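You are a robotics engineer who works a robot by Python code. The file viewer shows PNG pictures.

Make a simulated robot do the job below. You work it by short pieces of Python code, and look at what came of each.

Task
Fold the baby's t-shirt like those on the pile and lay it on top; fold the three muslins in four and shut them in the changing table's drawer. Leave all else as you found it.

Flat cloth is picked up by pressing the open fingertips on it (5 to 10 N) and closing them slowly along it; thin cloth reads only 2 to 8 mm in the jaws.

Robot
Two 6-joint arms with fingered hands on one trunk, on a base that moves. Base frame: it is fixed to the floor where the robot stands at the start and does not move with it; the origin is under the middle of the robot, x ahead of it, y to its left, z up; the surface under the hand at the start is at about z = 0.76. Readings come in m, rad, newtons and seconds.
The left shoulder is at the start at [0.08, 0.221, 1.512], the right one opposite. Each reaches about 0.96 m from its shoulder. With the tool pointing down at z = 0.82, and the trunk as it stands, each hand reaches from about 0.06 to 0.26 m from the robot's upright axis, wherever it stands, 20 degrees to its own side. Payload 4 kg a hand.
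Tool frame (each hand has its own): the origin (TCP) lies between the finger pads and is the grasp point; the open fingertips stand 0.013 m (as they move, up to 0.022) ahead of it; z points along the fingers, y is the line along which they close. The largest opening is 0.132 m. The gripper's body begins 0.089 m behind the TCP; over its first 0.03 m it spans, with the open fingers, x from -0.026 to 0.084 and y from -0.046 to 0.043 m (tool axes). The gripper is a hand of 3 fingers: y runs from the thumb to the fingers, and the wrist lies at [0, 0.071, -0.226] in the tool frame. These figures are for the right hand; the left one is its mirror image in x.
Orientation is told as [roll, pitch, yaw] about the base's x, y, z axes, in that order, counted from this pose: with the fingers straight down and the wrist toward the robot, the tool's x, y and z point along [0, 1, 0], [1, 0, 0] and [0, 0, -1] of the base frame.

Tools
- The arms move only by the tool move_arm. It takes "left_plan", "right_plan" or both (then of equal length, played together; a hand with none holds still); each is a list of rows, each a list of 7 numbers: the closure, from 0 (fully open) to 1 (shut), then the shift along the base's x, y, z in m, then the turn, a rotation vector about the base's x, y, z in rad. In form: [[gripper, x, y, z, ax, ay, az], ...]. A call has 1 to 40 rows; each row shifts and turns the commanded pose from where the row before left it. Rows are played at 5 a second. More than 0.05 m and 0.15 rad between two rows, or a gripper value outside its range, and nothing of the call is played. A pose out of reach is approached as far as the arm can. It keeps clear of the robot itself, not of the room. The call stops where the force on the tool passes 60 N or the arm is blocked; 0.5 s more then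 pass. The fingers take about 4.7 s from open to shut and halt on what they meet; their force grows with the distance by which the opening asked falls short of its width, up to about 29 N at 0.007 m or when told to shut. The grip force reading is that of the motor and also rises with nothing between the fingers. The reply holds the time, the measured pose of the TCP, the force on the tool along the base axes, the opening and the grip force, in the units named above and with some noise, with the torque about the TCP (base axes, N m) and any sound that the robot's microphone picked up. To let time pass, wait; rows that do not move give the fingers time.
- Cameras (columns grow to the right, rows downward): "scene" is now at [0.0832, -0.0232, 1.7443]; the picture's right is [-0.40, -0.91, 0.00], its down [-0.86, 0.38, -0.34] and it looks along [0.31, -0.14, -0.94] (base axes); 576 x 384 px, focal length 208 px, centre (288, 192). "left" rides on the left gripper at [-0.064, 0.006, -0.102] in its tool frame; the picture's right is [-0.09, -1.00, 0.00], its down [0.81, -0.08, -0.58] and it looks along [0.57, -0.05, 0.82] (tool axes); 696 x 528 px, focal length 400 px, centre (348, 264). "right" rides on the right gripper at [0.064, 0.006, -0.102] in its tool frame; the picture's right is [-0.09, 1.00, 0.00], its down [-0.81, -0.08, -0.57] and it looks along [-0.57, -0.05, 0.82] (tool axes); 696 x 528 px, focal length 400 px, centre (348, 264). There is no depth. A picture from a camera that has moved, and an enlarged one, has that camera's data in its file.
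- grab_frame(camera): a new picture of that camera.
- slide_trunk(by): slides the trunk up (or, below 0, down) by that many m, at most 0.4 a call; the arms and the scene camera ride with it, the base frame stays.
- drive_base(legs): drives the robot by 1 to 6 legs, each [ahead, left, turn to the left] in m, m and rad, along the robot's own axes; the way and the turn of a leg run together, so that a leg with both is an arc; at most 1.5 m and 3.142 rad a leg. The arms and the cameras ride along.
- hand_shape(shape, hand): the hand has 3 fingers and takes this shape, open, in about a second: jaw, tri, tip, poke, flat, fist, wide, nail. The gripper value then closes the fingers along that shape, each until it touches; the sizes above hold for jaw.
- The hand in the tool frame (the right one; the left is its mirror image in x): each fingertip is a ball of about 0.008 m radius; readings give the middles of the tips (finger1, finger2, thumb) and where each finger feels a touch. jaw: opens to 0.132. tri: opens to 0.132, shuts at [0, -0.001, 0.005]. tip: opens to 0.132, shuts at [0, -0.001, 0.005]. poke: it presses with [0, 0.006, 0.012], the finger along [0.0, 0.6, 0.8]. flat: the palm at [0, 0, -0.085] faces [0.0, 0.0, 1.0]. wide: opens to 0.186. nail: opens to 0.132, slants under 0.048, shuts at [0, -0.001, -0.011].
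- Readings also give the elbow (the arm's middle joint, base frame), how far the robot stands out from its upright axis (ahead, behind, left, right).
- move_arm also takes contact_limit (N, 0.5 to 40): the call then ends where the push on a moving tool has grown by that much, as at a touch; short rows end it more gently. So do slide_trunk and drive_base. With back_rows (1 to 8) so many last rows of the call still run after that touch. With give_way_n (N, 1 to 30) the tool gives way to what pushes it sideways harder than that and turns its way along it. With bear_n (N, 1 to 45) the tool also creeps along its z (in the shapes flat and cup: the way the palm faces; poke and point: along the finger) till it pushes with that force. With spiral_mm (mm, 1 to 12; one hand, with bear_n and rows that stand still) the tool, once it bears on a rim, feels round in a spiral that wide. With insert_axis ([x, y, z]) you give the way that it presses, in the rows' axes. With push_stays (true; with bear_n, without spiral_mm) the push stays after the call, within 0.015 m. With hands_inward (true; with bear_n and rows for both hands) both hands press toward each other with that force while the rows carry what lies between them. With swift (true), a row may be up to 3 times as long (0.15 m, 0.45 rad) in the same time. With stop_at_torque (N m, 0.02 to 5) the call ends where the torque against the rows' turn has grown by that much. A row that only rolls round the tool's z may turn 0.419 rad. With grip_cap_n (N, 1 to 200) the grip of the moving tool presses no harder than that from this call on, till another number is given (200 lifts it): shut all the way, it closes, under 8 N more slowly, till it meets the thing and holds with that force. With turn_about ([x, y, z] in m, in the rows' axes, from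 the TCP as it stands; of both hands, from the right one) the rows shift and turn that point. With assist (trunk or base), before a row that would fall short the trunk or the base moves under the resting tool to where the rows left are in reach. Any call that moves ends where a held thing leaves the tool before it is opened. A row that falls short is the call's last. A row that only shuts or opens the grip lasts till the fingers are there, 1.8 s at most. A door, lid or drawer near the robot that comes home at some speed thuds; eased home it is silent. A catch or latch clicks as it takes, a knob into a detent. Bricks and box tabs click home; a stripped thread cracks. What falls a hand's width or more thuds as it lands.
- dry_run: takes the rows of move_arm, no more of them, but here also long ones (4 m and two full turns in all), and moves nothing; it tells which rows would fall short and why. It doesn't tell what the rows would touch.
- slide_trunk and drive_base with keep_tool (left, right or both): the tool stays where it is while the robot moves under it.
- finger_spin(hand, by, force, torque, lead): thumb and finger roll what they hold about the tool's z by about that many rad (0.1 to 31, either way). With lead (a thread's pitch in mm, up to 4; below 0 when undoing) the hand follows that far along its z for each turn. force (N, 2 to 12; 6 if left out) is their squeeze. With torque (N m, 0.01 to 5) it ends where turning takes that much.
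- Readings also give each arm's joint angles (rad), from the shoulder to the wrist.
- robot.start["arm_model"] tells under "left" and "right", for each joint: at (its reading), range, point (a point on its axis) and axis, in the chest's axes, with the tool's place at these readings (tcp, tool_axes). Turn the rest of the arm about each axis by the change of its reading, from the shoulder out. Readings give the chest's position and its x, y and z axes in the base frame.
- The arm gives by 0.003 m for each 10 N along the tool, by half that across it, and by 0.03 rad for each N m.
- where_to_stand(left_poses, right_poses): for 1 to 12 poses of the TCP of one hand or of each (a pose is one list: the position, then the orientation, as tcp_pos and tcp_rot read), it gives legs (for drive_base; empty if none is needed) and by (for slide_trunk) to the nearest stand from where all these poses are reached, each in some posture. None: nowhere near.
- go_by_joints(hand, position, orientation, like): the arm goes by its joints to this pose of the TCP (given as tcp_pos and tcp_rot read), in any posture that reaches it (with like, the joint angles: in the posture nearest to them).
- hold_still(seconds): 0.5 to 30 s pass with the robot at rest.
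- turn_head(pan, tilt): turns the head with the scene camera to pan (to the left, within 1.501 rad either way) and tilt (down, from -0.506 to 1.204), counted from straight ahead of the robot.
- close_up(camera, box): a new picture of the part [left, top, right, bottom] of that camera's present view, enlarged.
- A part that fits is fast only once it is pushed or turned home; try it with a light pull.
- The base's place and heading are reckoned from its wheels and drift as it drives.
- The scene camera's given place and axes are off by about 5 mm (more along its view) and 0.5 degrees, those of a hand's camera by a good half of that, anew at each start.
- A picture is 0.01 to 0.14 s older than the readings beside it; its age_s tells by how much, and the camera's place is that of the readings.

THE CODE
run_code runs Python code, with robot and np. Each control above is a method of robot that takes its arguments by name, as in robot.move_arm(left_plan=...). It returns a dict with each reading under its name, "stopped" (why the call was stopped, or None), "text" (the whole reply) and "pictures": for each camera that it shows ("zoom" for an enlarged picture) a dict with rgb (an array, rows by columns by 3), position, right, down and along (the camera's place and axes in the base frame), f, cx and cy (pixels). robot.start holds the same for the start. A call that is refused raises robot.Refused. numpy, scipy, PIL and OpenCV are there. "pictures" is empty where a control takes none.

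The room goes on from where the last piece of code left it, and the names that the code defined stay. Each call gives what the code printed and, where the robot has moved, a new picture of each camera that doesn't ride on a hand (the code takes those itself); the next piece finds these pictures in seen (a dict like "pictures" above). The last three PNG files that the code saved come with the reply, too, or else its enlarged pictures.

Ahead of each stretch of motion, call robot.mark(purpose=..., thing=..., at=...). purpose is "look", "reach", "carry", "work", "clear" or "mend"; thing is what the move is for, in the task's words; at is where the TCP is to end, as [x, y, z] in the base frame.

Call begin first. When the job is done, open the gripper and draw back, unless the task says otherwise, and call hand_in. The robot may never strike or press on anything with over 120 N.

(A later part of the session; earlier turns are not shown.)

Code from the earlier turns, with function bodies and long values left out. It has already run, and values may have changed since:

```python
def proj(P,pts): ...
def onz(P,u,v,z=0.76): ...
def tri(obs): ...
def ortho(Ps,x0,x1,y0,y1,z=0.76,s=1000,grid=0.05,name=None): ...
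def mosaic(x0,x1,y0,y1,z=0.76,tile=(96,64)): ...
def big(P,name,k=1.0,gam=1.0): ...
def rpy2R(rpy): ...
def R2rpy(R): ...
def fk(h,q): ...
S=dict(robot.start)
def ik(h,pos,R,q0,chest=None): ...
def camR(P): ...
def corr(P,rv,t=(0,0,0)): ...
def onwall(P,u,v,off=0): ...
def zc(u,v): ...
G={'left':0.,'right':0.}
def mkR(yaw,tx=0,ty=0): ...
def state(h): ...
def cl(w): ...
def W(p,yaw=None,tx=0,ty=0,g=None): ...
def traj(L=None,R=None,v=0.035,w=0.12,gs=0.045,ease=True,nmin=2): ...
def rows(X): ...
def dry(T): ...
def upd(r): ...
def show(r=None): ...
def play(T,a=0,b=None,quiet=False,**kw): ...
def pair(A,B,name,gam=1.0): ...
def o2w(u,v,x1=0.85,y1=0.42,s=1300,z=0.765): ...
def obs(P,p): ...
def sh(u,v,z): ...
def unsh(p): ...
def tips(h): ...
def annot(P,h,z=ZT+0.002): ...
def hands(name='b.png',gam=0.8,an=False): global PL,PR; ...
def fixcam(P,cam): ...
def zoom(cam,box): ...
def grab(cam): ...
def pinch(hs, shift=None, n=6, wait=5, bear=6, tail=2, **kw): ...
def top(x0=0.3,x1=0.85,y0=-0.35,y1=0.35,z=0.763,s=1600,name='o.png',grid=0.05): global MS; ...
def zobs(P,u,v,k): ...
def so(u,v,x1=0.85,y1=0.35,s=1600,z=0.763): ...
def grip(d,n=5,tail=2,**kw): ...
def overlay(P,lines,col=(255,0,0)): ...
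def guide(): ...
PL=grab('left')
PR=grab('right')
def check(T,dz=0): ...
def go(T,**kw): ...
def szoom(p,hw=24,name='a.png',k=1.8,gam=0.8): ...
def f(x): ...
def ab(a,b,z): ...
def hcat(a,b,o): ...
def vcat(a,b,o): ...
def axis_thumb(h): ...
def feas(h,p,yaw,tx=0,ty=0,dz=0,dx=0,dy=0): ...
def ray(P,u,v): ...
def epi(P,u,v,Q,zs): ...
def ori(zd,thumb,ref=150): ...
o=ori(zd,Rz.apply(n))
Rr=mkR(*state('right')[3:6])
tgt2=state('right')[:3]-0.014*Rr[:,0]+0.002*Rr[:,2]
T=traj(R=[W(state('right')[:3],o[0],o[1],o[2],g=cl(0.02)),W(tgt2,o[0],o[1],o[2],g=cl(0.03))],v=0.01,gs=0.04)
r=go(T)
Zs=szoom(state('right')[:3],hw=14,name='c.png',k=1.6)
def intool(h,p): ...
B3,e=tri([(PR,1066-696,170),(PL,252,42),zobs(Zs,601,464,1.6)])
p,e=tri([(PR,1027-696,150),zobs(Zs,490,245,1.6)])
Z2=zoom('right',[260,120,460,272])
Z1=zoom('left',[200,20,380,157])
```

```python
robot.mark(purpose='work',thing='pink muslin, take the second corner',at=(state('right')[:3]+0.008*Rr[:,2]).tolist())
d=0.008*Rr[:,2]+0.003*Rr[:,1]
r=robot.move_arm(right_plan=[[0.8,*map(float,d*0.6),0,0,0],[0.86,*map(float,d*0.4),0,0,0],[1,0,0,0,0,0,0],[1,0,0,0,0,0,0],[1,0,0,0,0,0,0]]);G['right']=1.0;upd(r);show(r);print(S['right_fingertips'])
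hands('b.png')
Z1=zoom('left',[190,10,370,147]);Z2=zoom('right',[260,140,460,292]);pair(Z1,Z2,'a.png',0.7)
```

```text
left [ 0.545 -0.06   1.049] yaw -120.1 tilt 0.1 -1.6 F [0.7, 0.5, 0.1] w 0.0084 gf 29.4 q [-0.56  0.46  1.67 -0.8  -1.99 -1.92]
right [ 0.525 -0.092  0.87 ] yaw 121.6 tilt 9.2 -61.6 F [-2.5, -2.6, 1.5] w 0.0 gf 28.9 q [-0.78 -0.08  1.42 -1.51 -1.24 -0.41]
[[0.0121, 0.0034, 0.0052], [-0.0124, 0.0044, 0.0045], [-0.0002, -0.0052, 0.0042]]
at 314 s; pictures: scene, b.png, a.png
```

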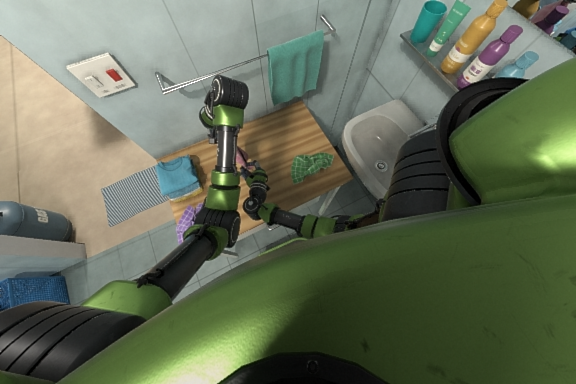

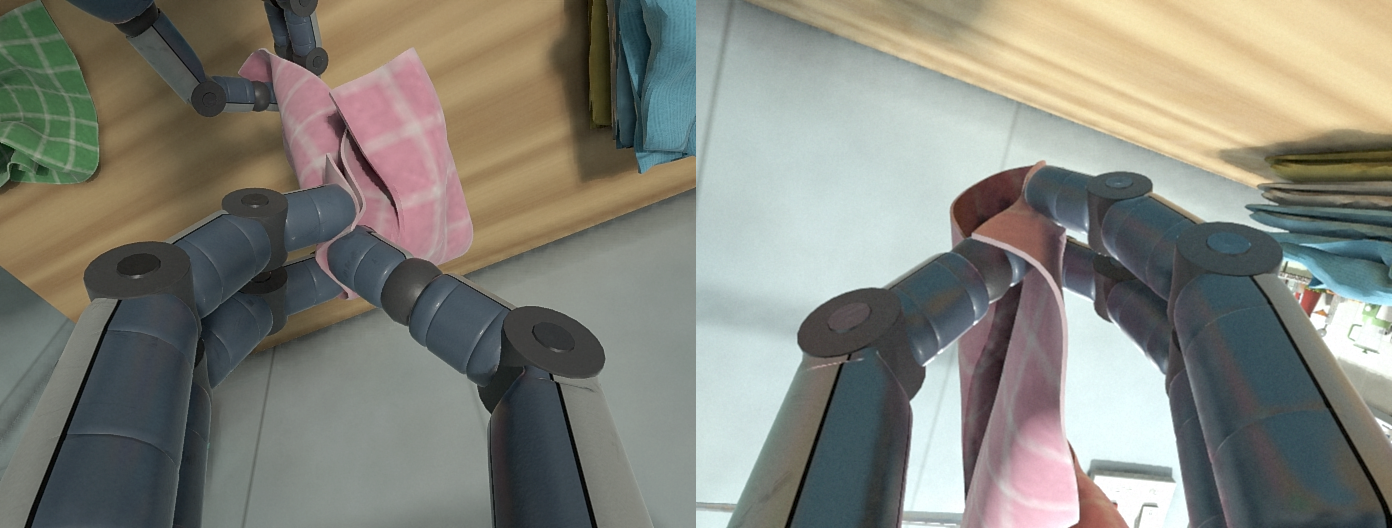

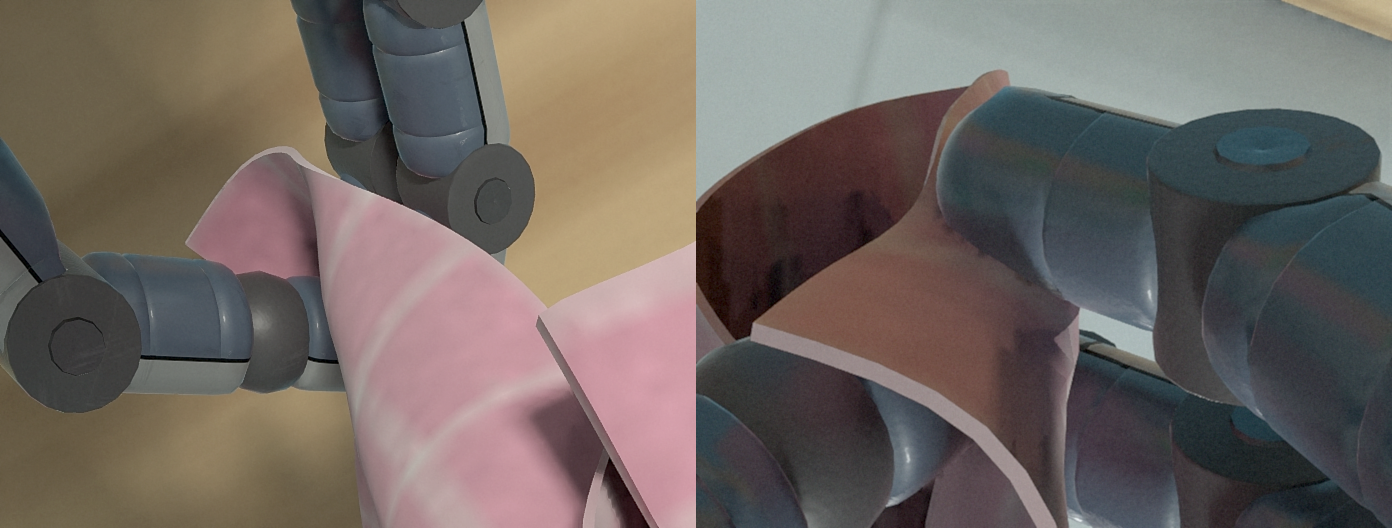

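```python
robot.mark(purpose='work',thing='pink muslin, spread it between both hands',at=[0.40,-0.203,1.05])
Lw=[W((0.52,-0.04,1.055),-137,ty=-1),W((0.47,-0.02,1.045),-160),W((0.40,-0.015,1.03),-180)]
Rw=[W((0.492,-0.15,0.92),135,8,-42),W((0.457,-0.19,0.985),152,4,-20),W((0.402,-0.2,1.048),168)]
T=traj(L=Lw,R=Rw,v=0.025,w=0.09)
print(np.linalg.norm(T['left'][:,:3]-T['right'][:,:3],axis=1).round(3))
dry(T);r=go(T)
hands('b.png')
Zs=szoom([0.41,-0.11,0.92],hw=48,name='c.png',k=1.8)
```

```text
[0.183 0.182 0.18  0.178 0.177 0.177 0.176 0.176 0.177 0.178 0.18  0.181 0.181 0.181 0.181 0.183 0.184 0.185 0.186]
every row is in reach
left fingertips at the last pose, as now bent (base frame): [[0.393, -0.003, 1.028], [0.393, -0.027, 1.028], [0.402, -0.015, 1.033]]
right fingertips at the last pose, as now bent (base frame): [[0.396, -0.211, 1.043], [0.4, -0.187, 1.044], [0.407, -0.201, 1.045]]
left rows 18 err 0.000@1 qmin [-0.56 -0.04  1.66 -0.8  -1.99 -2.71] qmax [-0.52  0.47  2.31 -0.35 -1.65 -1.92] dq 0.06 wrist x 0.33..0.50
right rows 18 err 0.000@18 qmin [-0.78 -0.27  1.42 -1.51 -1.71 -2.73] qmax [-0.38 -0.07  2.4  -0.37 -1.07 -0.41] dq 0.17 wrist x 0.30..0.33
left [ 0.4   -0.015  1.031] yaw -179.9 tilt -0.1 -0.1 F [0.5, -0.6, 0.3] w 0.0081 gf 29.4 q [-0.56 -0.04  2.31 -0.36 -1.65 -2.71]
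right [ 0.402 -0.201  1.049] yaw 168.3 tilt -0.2 0.0 F [0.1, 0.0, 0.0] w 0.0 gf 28.5 q [-0.39 -0.07  2.4  -0.37 -1.72 -2.73]
at 320 s; pictures: scene, b.png, c.png
```

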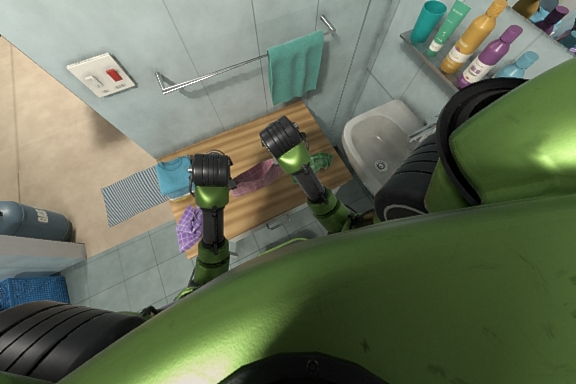

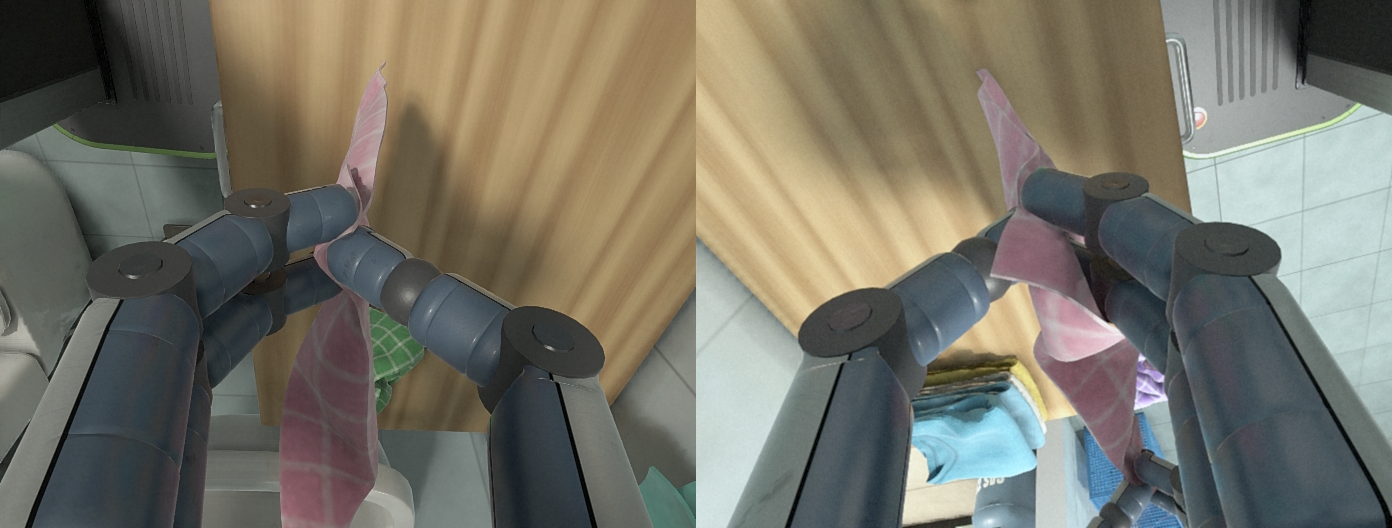

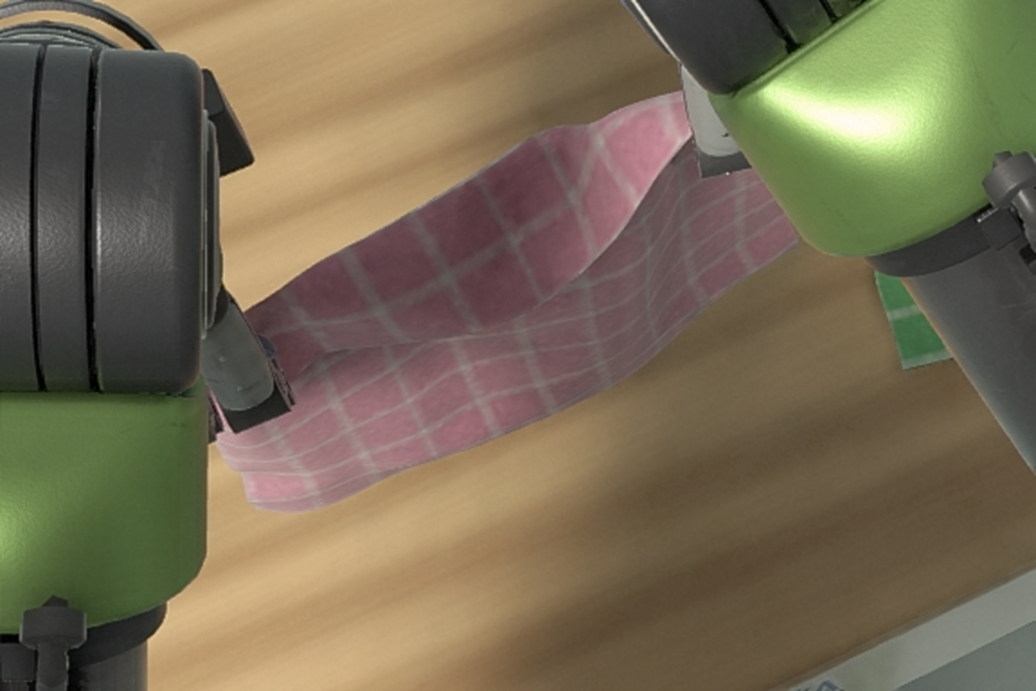

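```python
robot.mark(purpose='work',thing='pink muslin, lay the lower half for the first fold',at=[0.485,-0.11,0.84])
pts=[(0.345,1.015),(0.322,0.985),(0.348,0.943),(0.42,0.88),(0.485,0.832)]
T=traj(L=[W((x,-0.017,z),-180) for x,z in pts],R=[W((x+0.003,-0.205,z+0.018),170) for x,z in pts],v=0.022)
r=go(T)
hands('b.png')
top(0.25,0.65,-0.35,0.12,0.763,2000,'o.png')
```

```text
left rows 17 err 0.000@5 qmin [-0.73 -0.28  1.65 -0.45 -1.65 -2.71] qmax [-0.45  0.01  2.4  -0.33 -1.03 -2.51] dq 0.08 wrist x 0.25..0.41
right rows 17 err 0.000@3 qmin [-0.48 -0.37  1.75 -0.4  -1.71 -2.73] qmax [-0.28 -0.04  2.51 -0.32 -1.08 -2.6 ] dq 0.08 wrist x 0.26..0.42
left [ 0.485 -0.017  0.832] yaw -180.3 tilt 0.1 0.3 F [0.3, -0.3, 0.4] w 0.0081 gf 29.0 q [-0.45  0.    1.65 -0.33 -1.04 -2.62]
right [ 0.487 -0.205  0.85 ] yaw 169.9 tilt 0.2 0.1 F [-0.4, -0.1, 0.4] w 0.0 gf 29.0 q [-0.28 -0.05  1.76 -0.32 -1.09 -2.63]
at 325 s; pictures: scene, b.png, o.png
```

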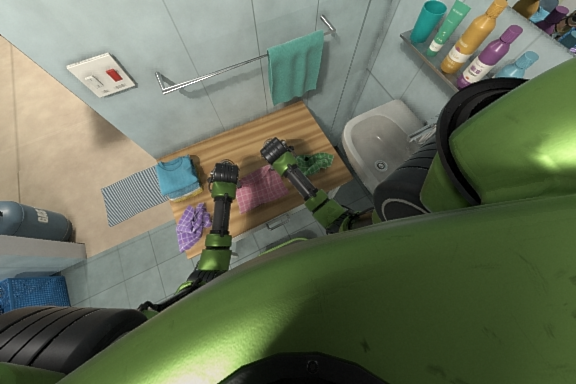

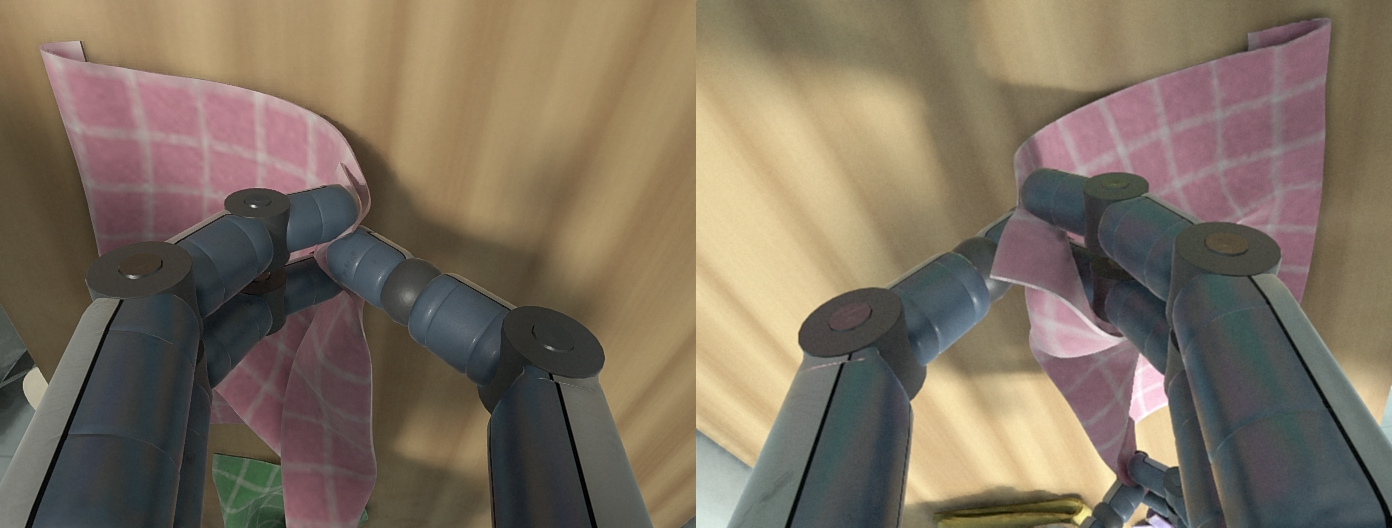

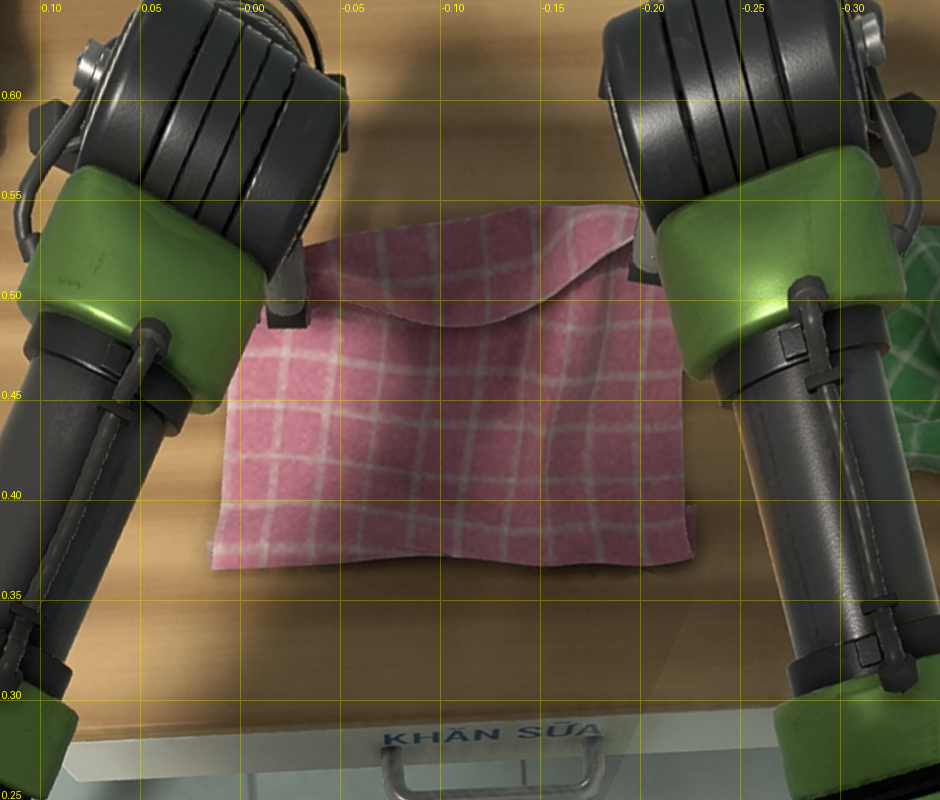

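```python
robot.mark(purpose='work',thing='pink muslin, roll out the tucked bottom edge',at=[0.535,-0.11,0.87])
T=traj(L=[W((0.535,-0.017,0.865),-180)],R=[W((0.538,-0.205,0.883),170)],v=0.02)
r=go(T)
hands('b.png')
top(0.25,0.65,-0.35,0.12,0.763,2000,'o.png')
```

```text
left rows 6 err 0.000@0 qmin [-0.45  0.01  1.6  -0.33 -1.09 -2.69] qmax [-0.4   0.13  1.64 -0.29 -1.04 -2.62] dq 0.03 wrist x 0.42..0.46
right rows 6 err 0.000@0 qmin [-0.28 -0.04  1.7  -0.31 -1.15 -2.7 ] qmax [-0.24  0.09  1.75 -0.29 -1.08 -2.64] dq 0.03 wrist x 0.42..0.47
left [ 0.535 -0.017  0.865] yaw -179.7 tilt -0.1 -0.1 F [0.2, -0.5, 0.1] w 0.0081 gf 29.4 q [-0.4   0.12  1.61 -0.29 -1.09 -2.68]
right [ 0.539 -0.205  0.883] yaw 169.9 tilt 0.2 0.1 F [-0.9, 0.0, -0.3] w 0.0 gf 29.3 q [-0.24  0.09  1.7  -0.28 -1.15 -2.7 ]
at 327 s; pictures: scene, b.png, o.png
```

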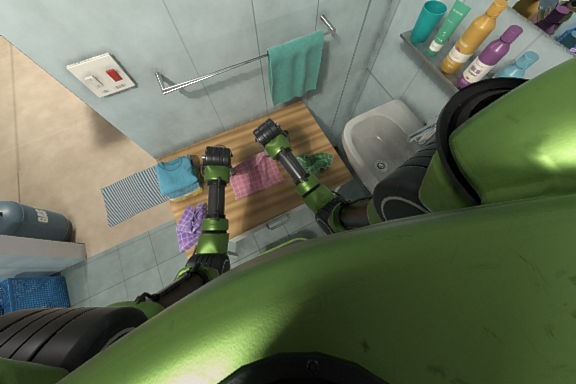

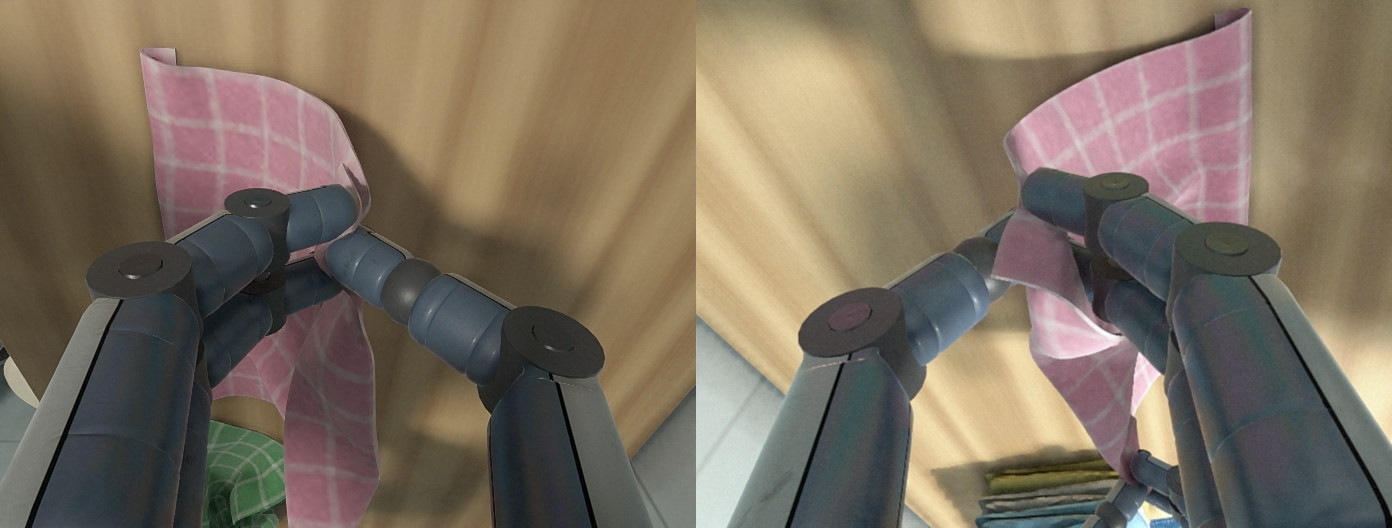

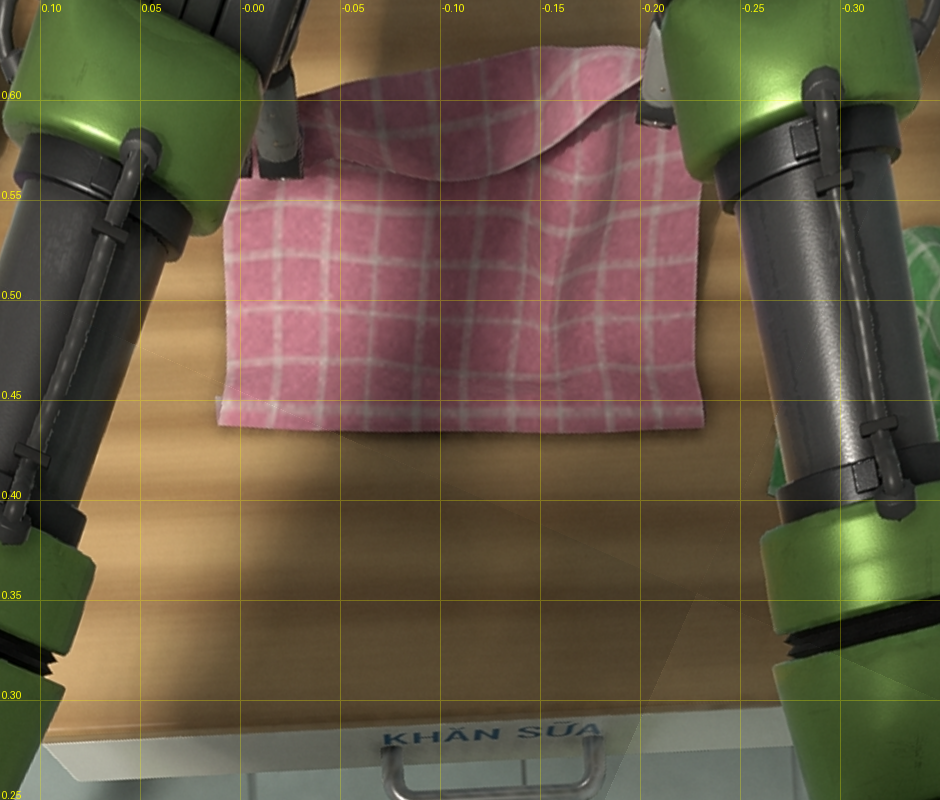

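```python
robot.mark(purpose='work',thing='pink muslin, first fold',at=[0.47,-0.11,0.80])
T=traj(L=[W((0.508,-0.015,0.842),-180,ty=5),W((0.484,-0.014,0.812),-180,ty=12)],R=[W((0.495,-0.204,0.85),172,ty=-18),W((0.463,-0.204,0.808),174,ty=-38)],v=0.02,w=0.09)
r=go(T)
hands('b.png')
top(0.3,0.65,-0.3,0.08,0.77,2400,'o.png')
```

```text
left rows 10 err 0.000@2 qmin [-0.4   0.11  1.48 -0.29 -1.16 -2.7 ] qmax [-0.39  0.13  1.6  -0.2  -1.09 -2.68] dq 0.02 wrist x 0.46..0.46
right rows 10 err 0.000@3 qmin [-0.44 -0.35  1.63 -1.66 -1.15 -2.7 ] qmax [-0.24  0.09  1.81 -0.28 -0.47 -1.28] dq 0.32 wrist x 0.27..0.47
left [ 0.484 -0.015  0.812] yaw -180.0 tilt 0.1 12.0 F [1.0, 0.2, 0.5] w 0.0081 gf 28.8 q [-0.39  0.12  1.49 -0.2  -1.16 -2.7 ]
right [ 0.463 -0.204  0.808] yaw 174.0 tilt -0.5 -38.2 F [-0.6, -1.3, 0.8] w 0.0 gf 28.9 q [-0.45 -0.35  1.63 -1.67 -0.51 -1.28]
at 329 s; pictures: scene, b.png, o.png
```

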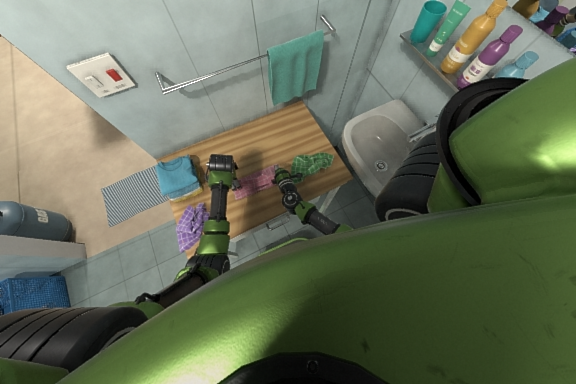

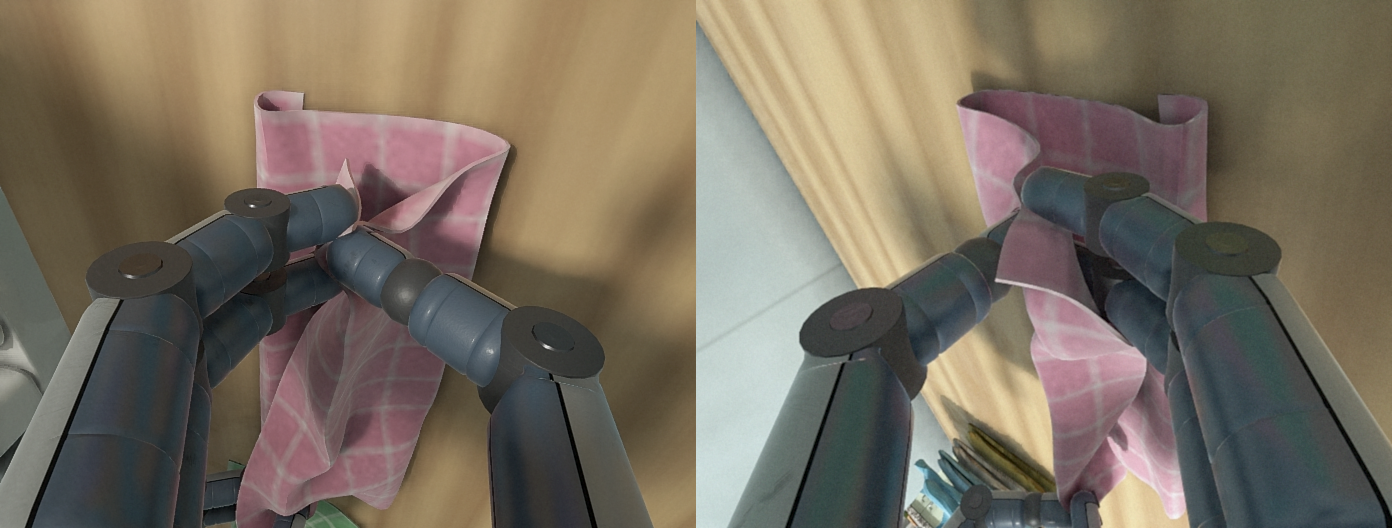

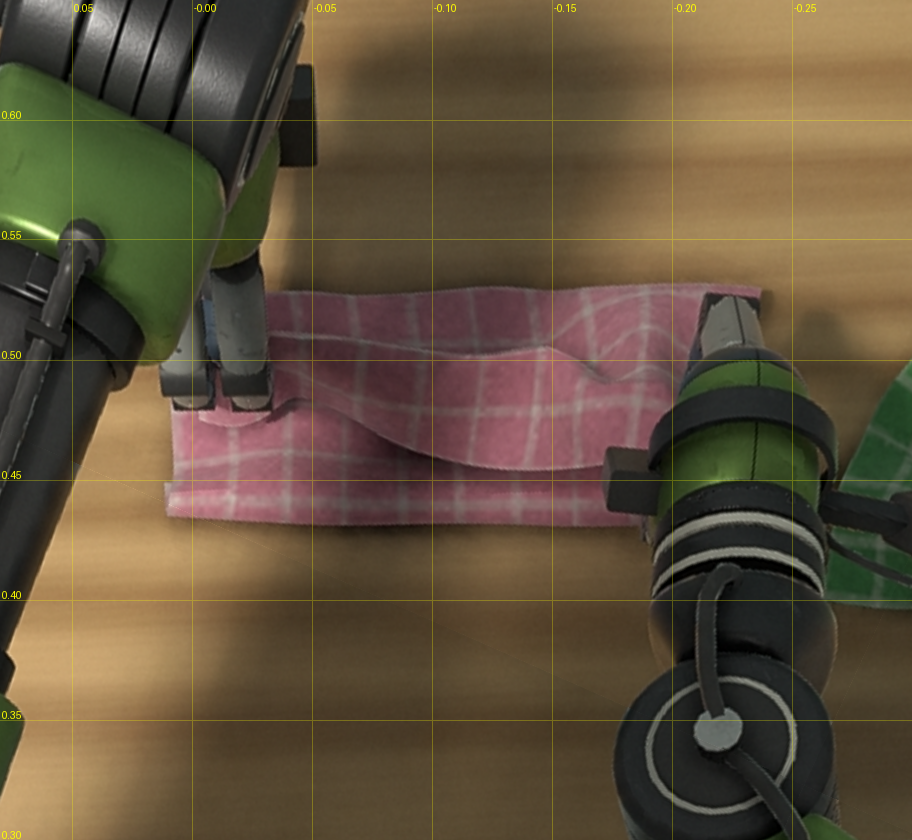

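```python
robot.mark(purpose='work',thing='pink muslin, lay the top edge down',at=[0.47,-0.11,0.785])
T=traj(L=[W((0.482,-0.0135,0.802),-180,ty=12),W((0.489,-0.013,0.790),-180,ty=5),W((0.492,-0.013,0.780),-180,ty=-2)],R=[W((0.457,-0.204,0.803),174,ty=-40),W((0.452,-0.204,0.799),174,ty=-41),W((0.449,-0.204,0.797),174,ty=-42)],v=0.012,w=0.07)
r=go(T)
hands('b.png')
top(0.3,0.65,-0.3,0.08,0.77,2400,'o.png')
```

```text
left rows 7 err 0.000@1 qmin [-0.44  0.02  1.45 -0.39 -1.16 -2.7 ] qmax [-0.39  0.12  1.48 -0.2  -0.85 -2.53] dq 0.08 wrist x 0.41..0.46
right rows 7 err 0.000@6 qmin [-0.49 -0.37  1.57 -1.9  -0.58 -1.29] qmax [-0.45 -0.35  1.63 -1.67 -0.5  -1.02] dq 0.08 wrist x 0.25..0.27
left [ 0.493 -0.013  0.781] yaw -179.9 tilt -0.2 -2.3 F [0.9, 0.3, 4.6] w 0.0081 gf 28.9 q [-0.44  0.01  1.49 -0.39 -0.85 -2.53]
right [ 0.449 -0.204  0.797] yaw 174.1 tilt 0.3 -41.9 F [-0.9, -1.5, 1.2] w 0.0 gf 29.3 q [-0.49 -0.38  1.57 -1.91 -0.58 -1.02]
at 331 s; pictures: scene, b.png, o.png
```

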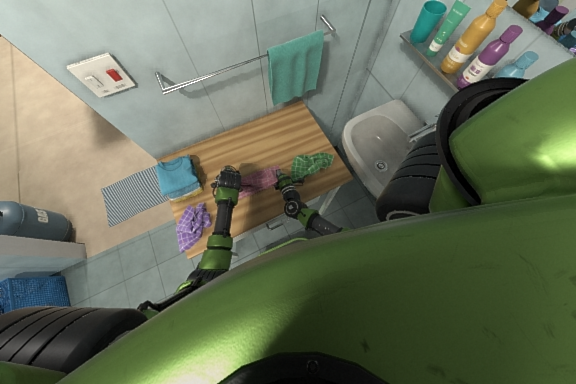

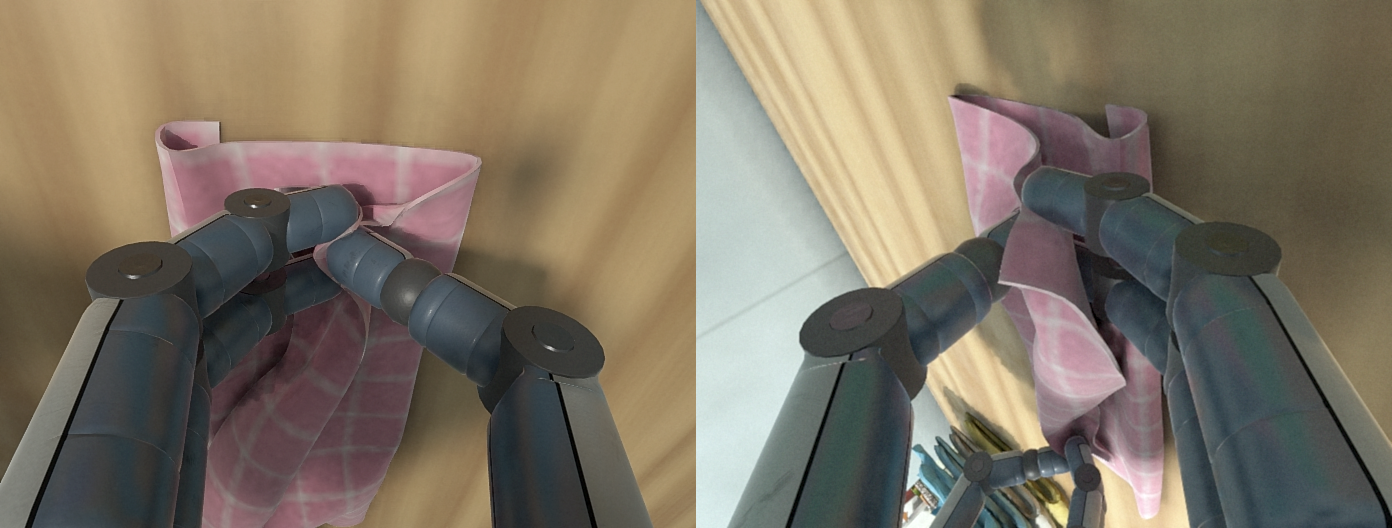

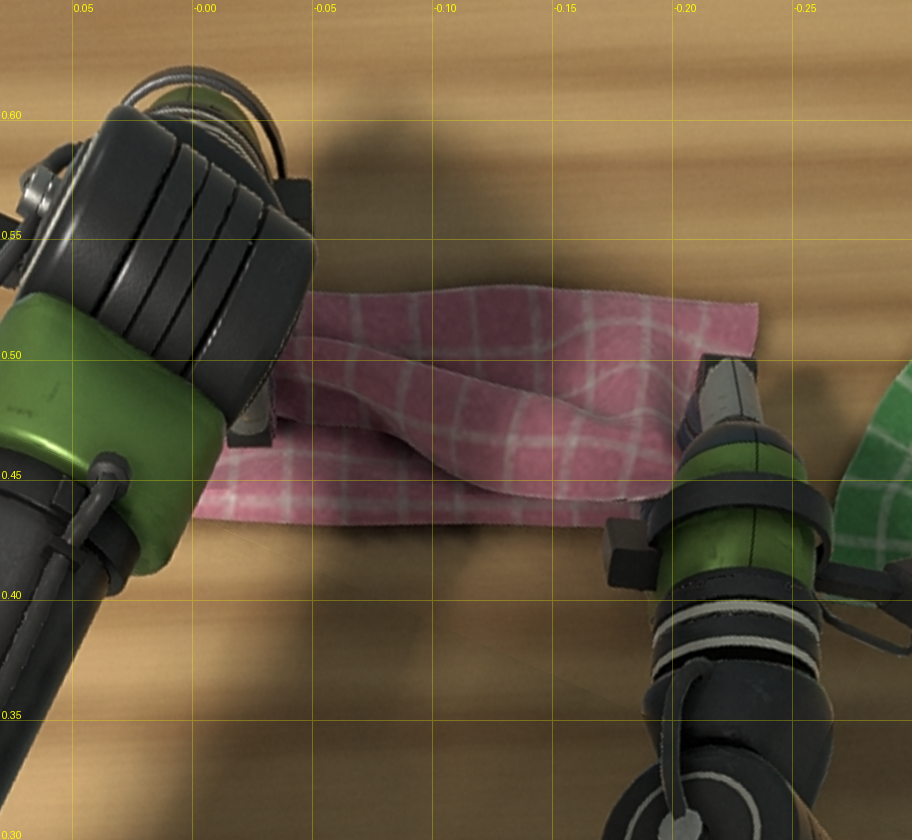

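```python
robot.mark(purpose='work',thing='pink muslin, smooth the flap out',at=[0.472,-0.013,0.782])
ws=[0.012,0.022,0.032,0.042,0.05];pl=[];w0=0.004
for w in ws:
    pl.append([cl(w),-(w-w0)/2,0,0,0,-0.006,0]);w0=w
r=robot.move_arm(left_plan=pl,bear_n=3);G['left']=pl[-1][0];upd(r);show(r);print(tips('left').round(3),S['left_ft_torque'])
hands('b.png')
```

```text
left [ 0.469 -0.013  0.778] yaw -179.9 tilt -0.1 -3.5 F [1.2, -0.2, 1.6] w 0.0502 gf 0.1 q [-0.47 -0.06  1.54 -0.44 -0.84 -2.47]
right [ 0.449 -0.204  0.797] yaw 174.1 tilt 0.3 -41.9 F [-1.1, -1.5, 1.1] w 0.0 gf 29.2 q [-0.49 -0.38  1.57 -1.91 -0.58 -1.02]
[[ 0.437 -0.     0.771]
 [ 0.436 -0.025  0.771]
 [ 0.503 -0.013  0.776]] [0.05, 0.15, 0.0]
at 333 s; pictures: scene, b.png
```

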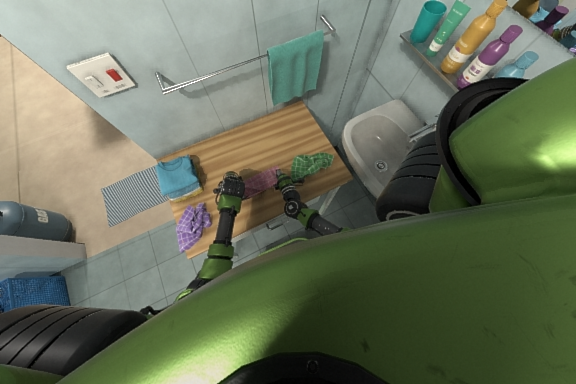

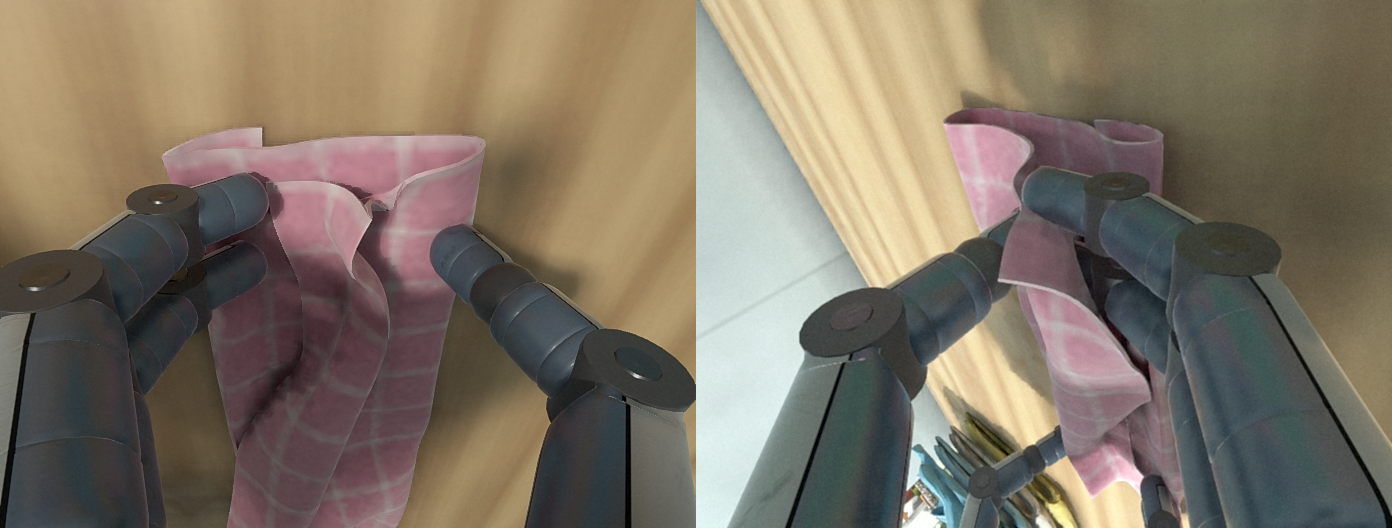

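```python
robot.mark(purpose='clear',thing='pink muslin',at=[0.40,-0.205,0.84])
T=traj(R=[W((0.446,-0.205,0.797),174,ty=-42,g=cl(0.016)),W((0.425,-0.205,0.799),174,ty=-40,g=cl(0.02)),W((0.40,-0.205,0.815),172,ty=-33),W((0.39,-0.205,0.85),170,ty=-22)],
       L=[W((0.469,-0.013,0.779),-180,ty=-3.5),W((0.469,-0.013,0.781),-180,ty=-3.5),W((0.469,-0.008,0.81),-180,ty=-2),W((0.469,0.005,0.85),-180)],v=0.018,w=0.08,gs=0.035)
r=go(T)
hands('b.png')
top(0.3,0.65,-0.3,0.08,0.77,2400,'o.png')
```

```text
left rows 11 err 0.000@6 qmin [-0.47 -0.06  1.54 -0.44 -1.08 -2.67] qmax [-0.41 -0.05  1.77 -0.3  -0.84 -2.47] dq 0.06 wrist x 0.38..0.40
right rows 11 err 0.000@6 qmin [-0.56 -0.49  1.57 -1.91 -0.74 -2.  ] qmax [-0.48 -0.37  1.99 -0.88 -0.57 -1.02] dq 0.23 wrist x 0.22..0.25
left [0.469 0.005 0.85 ] yaw -180.3 tilt -0.1 -0.3 F [0.7, 0.1, -0.3] w 0.0496 gf 0.1 q [-0.41 -0.06  1.77 -0.3  -1.07 -2.67]
right [ 0.39  -0.205  0.85 ] yaw 170.2 tilt 0.0 -22.1 F [-0.9, -0.7, -0.1] w 0.0203 gf 0.1 q [-0.52 -0.48  1.99 -0.89 -0.74 -2.  ]
at 337 s; pictures: scene, b.png, o.png
```

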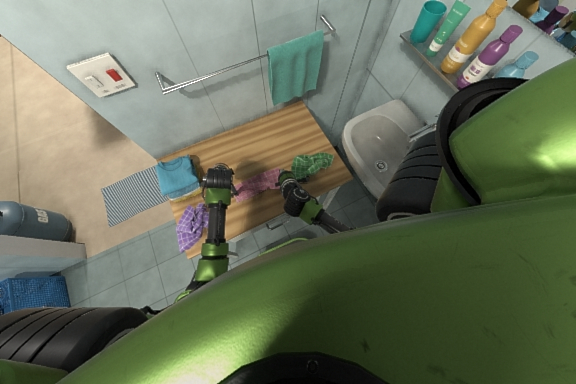

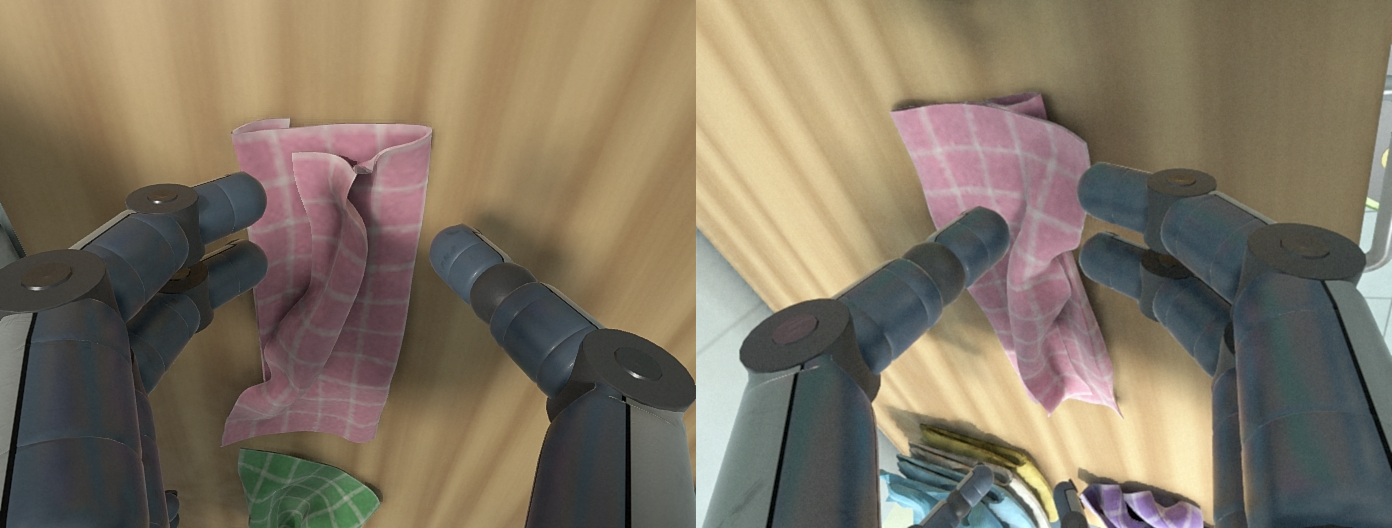

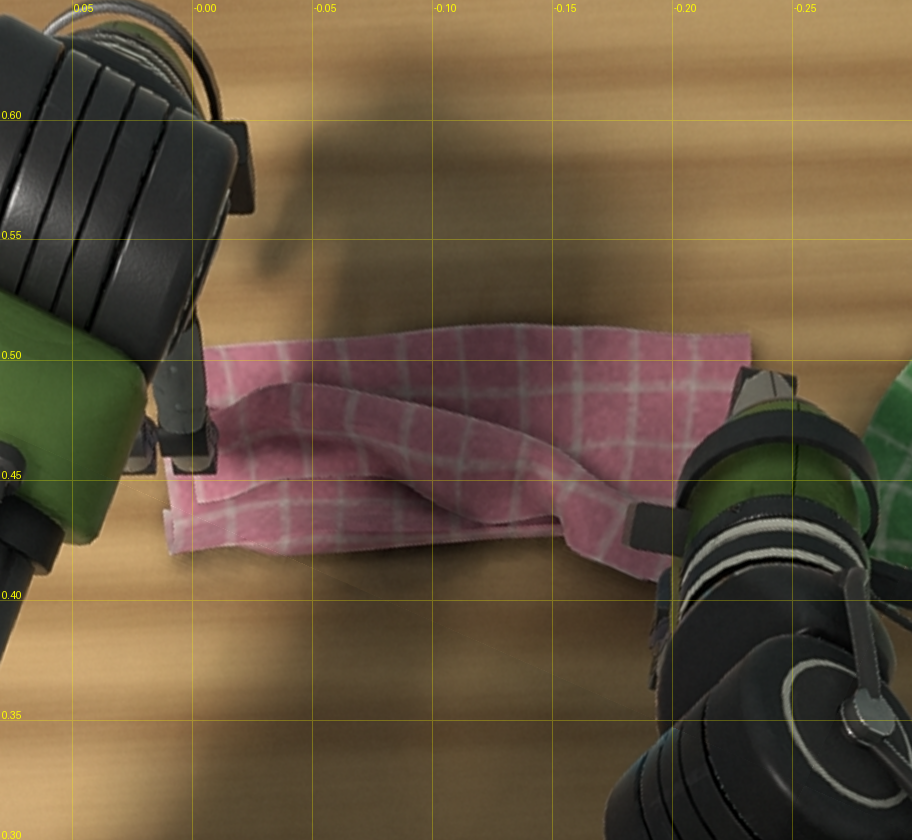

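```python
Z1=zoom('left',[205,310,405,462]);Z2=zoom('right',[270,70,470,222]);pair(Z1,Z2,'a.png',0.75)
Z3=zoom('left',[215,100,445,275]);Z4=zoom('right',[290,230,440,430]);pair(Z3,Z4,'d.png',0.75)
Zs=szoom([0.45,-0.11,0.77],hw=27,name='c.png',k=1.8)
```

```text
at 337 s; pictures: a.png, d.png, c.png
```

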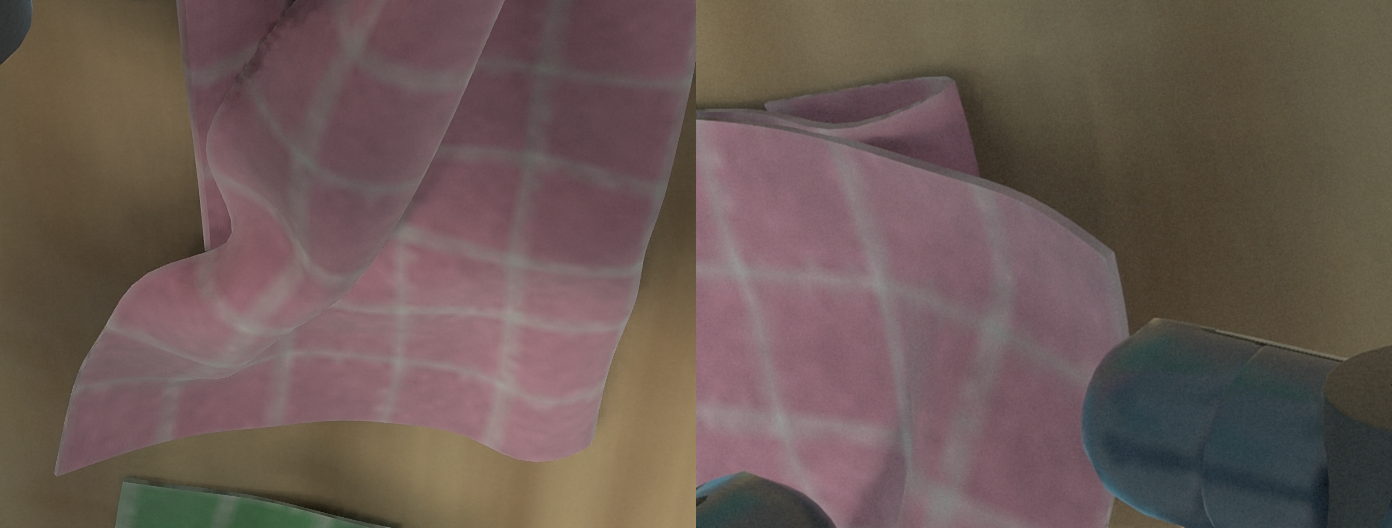

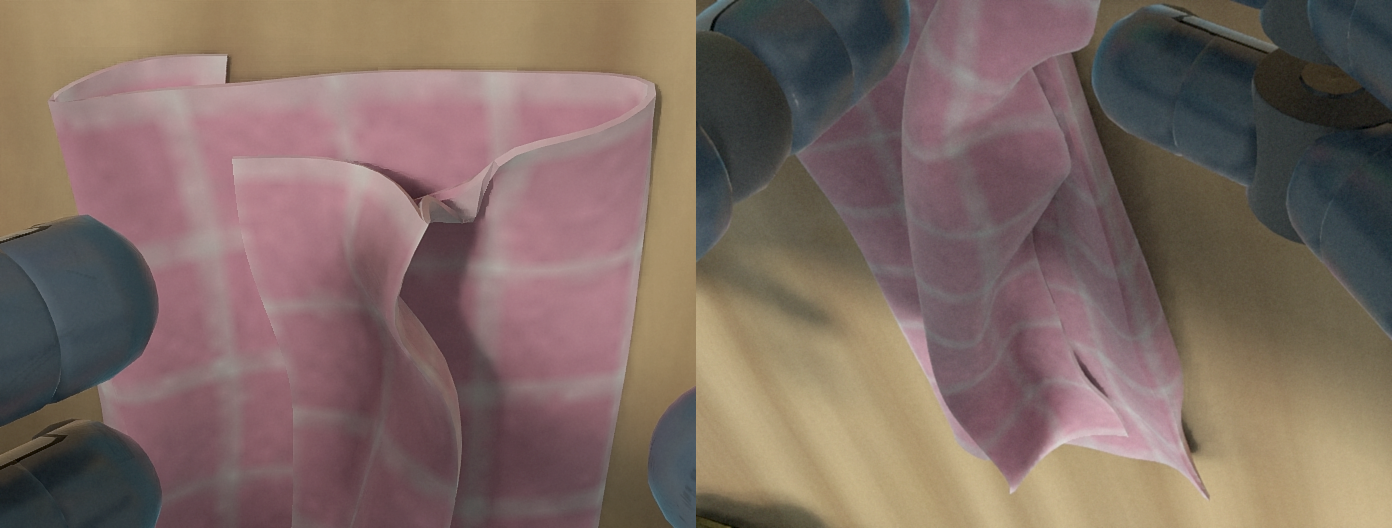

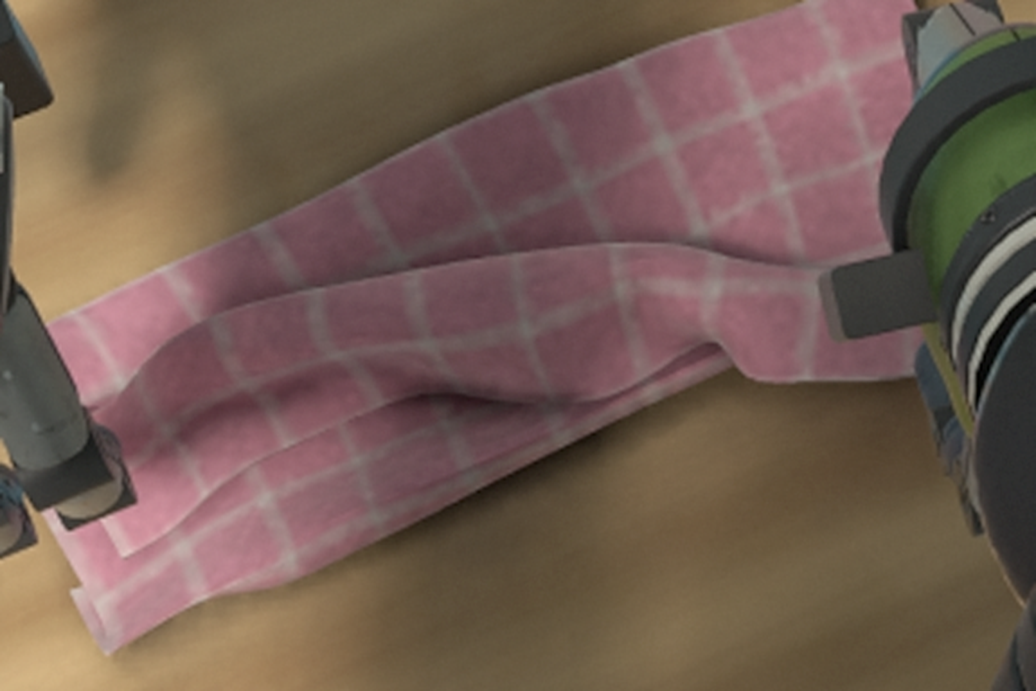

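```python
p,e=tri([(Z1,56,474),(Z2,1113-696,254)]);print('B',p.round(3),np.round(e,4))
p,e=tri([(Z1,150,273),(Z4,1088-696,45),zobs(Zs,755,380,1.8)]);print('edge bulge',p.round(3),np.round(e,4))
p,e=tri([(Z1,232,232),(Z4,1037-696,68),zobs(Zs,716,343,1.8)]);print('edge notch',p.round(3),np.round(e,4))
p,e=tri([(Z1,207,155),(Z4,1070-696,165),zobs(Zs,590,402,1.8)]);print('edge2',p.round(3),np.round(e,4))
p,e=tri([(Z3,233,158),(Z4,1127-696,436),zobs(Zs,124,557,1.8)]);print('A',p.round(3),np.round(e,4))
p,e=tri([(Z3,52,102),(Z4,1209-696,498),zobs(Zs,108,654,1.8)]);print('tuck apex L',p.round(3),np.round(e,4))
p,e=tri([(Z3,395,310),(Z4,1011-696,492)]);print('ridge apex',p.round(3),np.round(e,4))
print('tuck apex R',onz(Z2,952-696,80,0.768).round(3))
```

```text
B [ 0.395 -0.21   0.789] [0. 0.]
edge bulge [ 0.416 -0.154  0.782] [0.001 0.002 0.003]
edge notch [ 0.43  -0.148  0.778] [0.003 0.004 0.004]
edge2 [ 0.428 -0.119  0.781] [0.001 0.001 0.   ]
A [0.442 0.001 0.766] [0.002 0.002 0.003]
tuck apex L [0.417 0.011 0.776] [0.002 0.001 0.003]
ridge apex [ 0.468 -0.005  0.796] [0.001 0.001]
tuck apex R [ 0.42  -0.227  0.768]
at 337 s; pictures: none, as the robot has not moved
```

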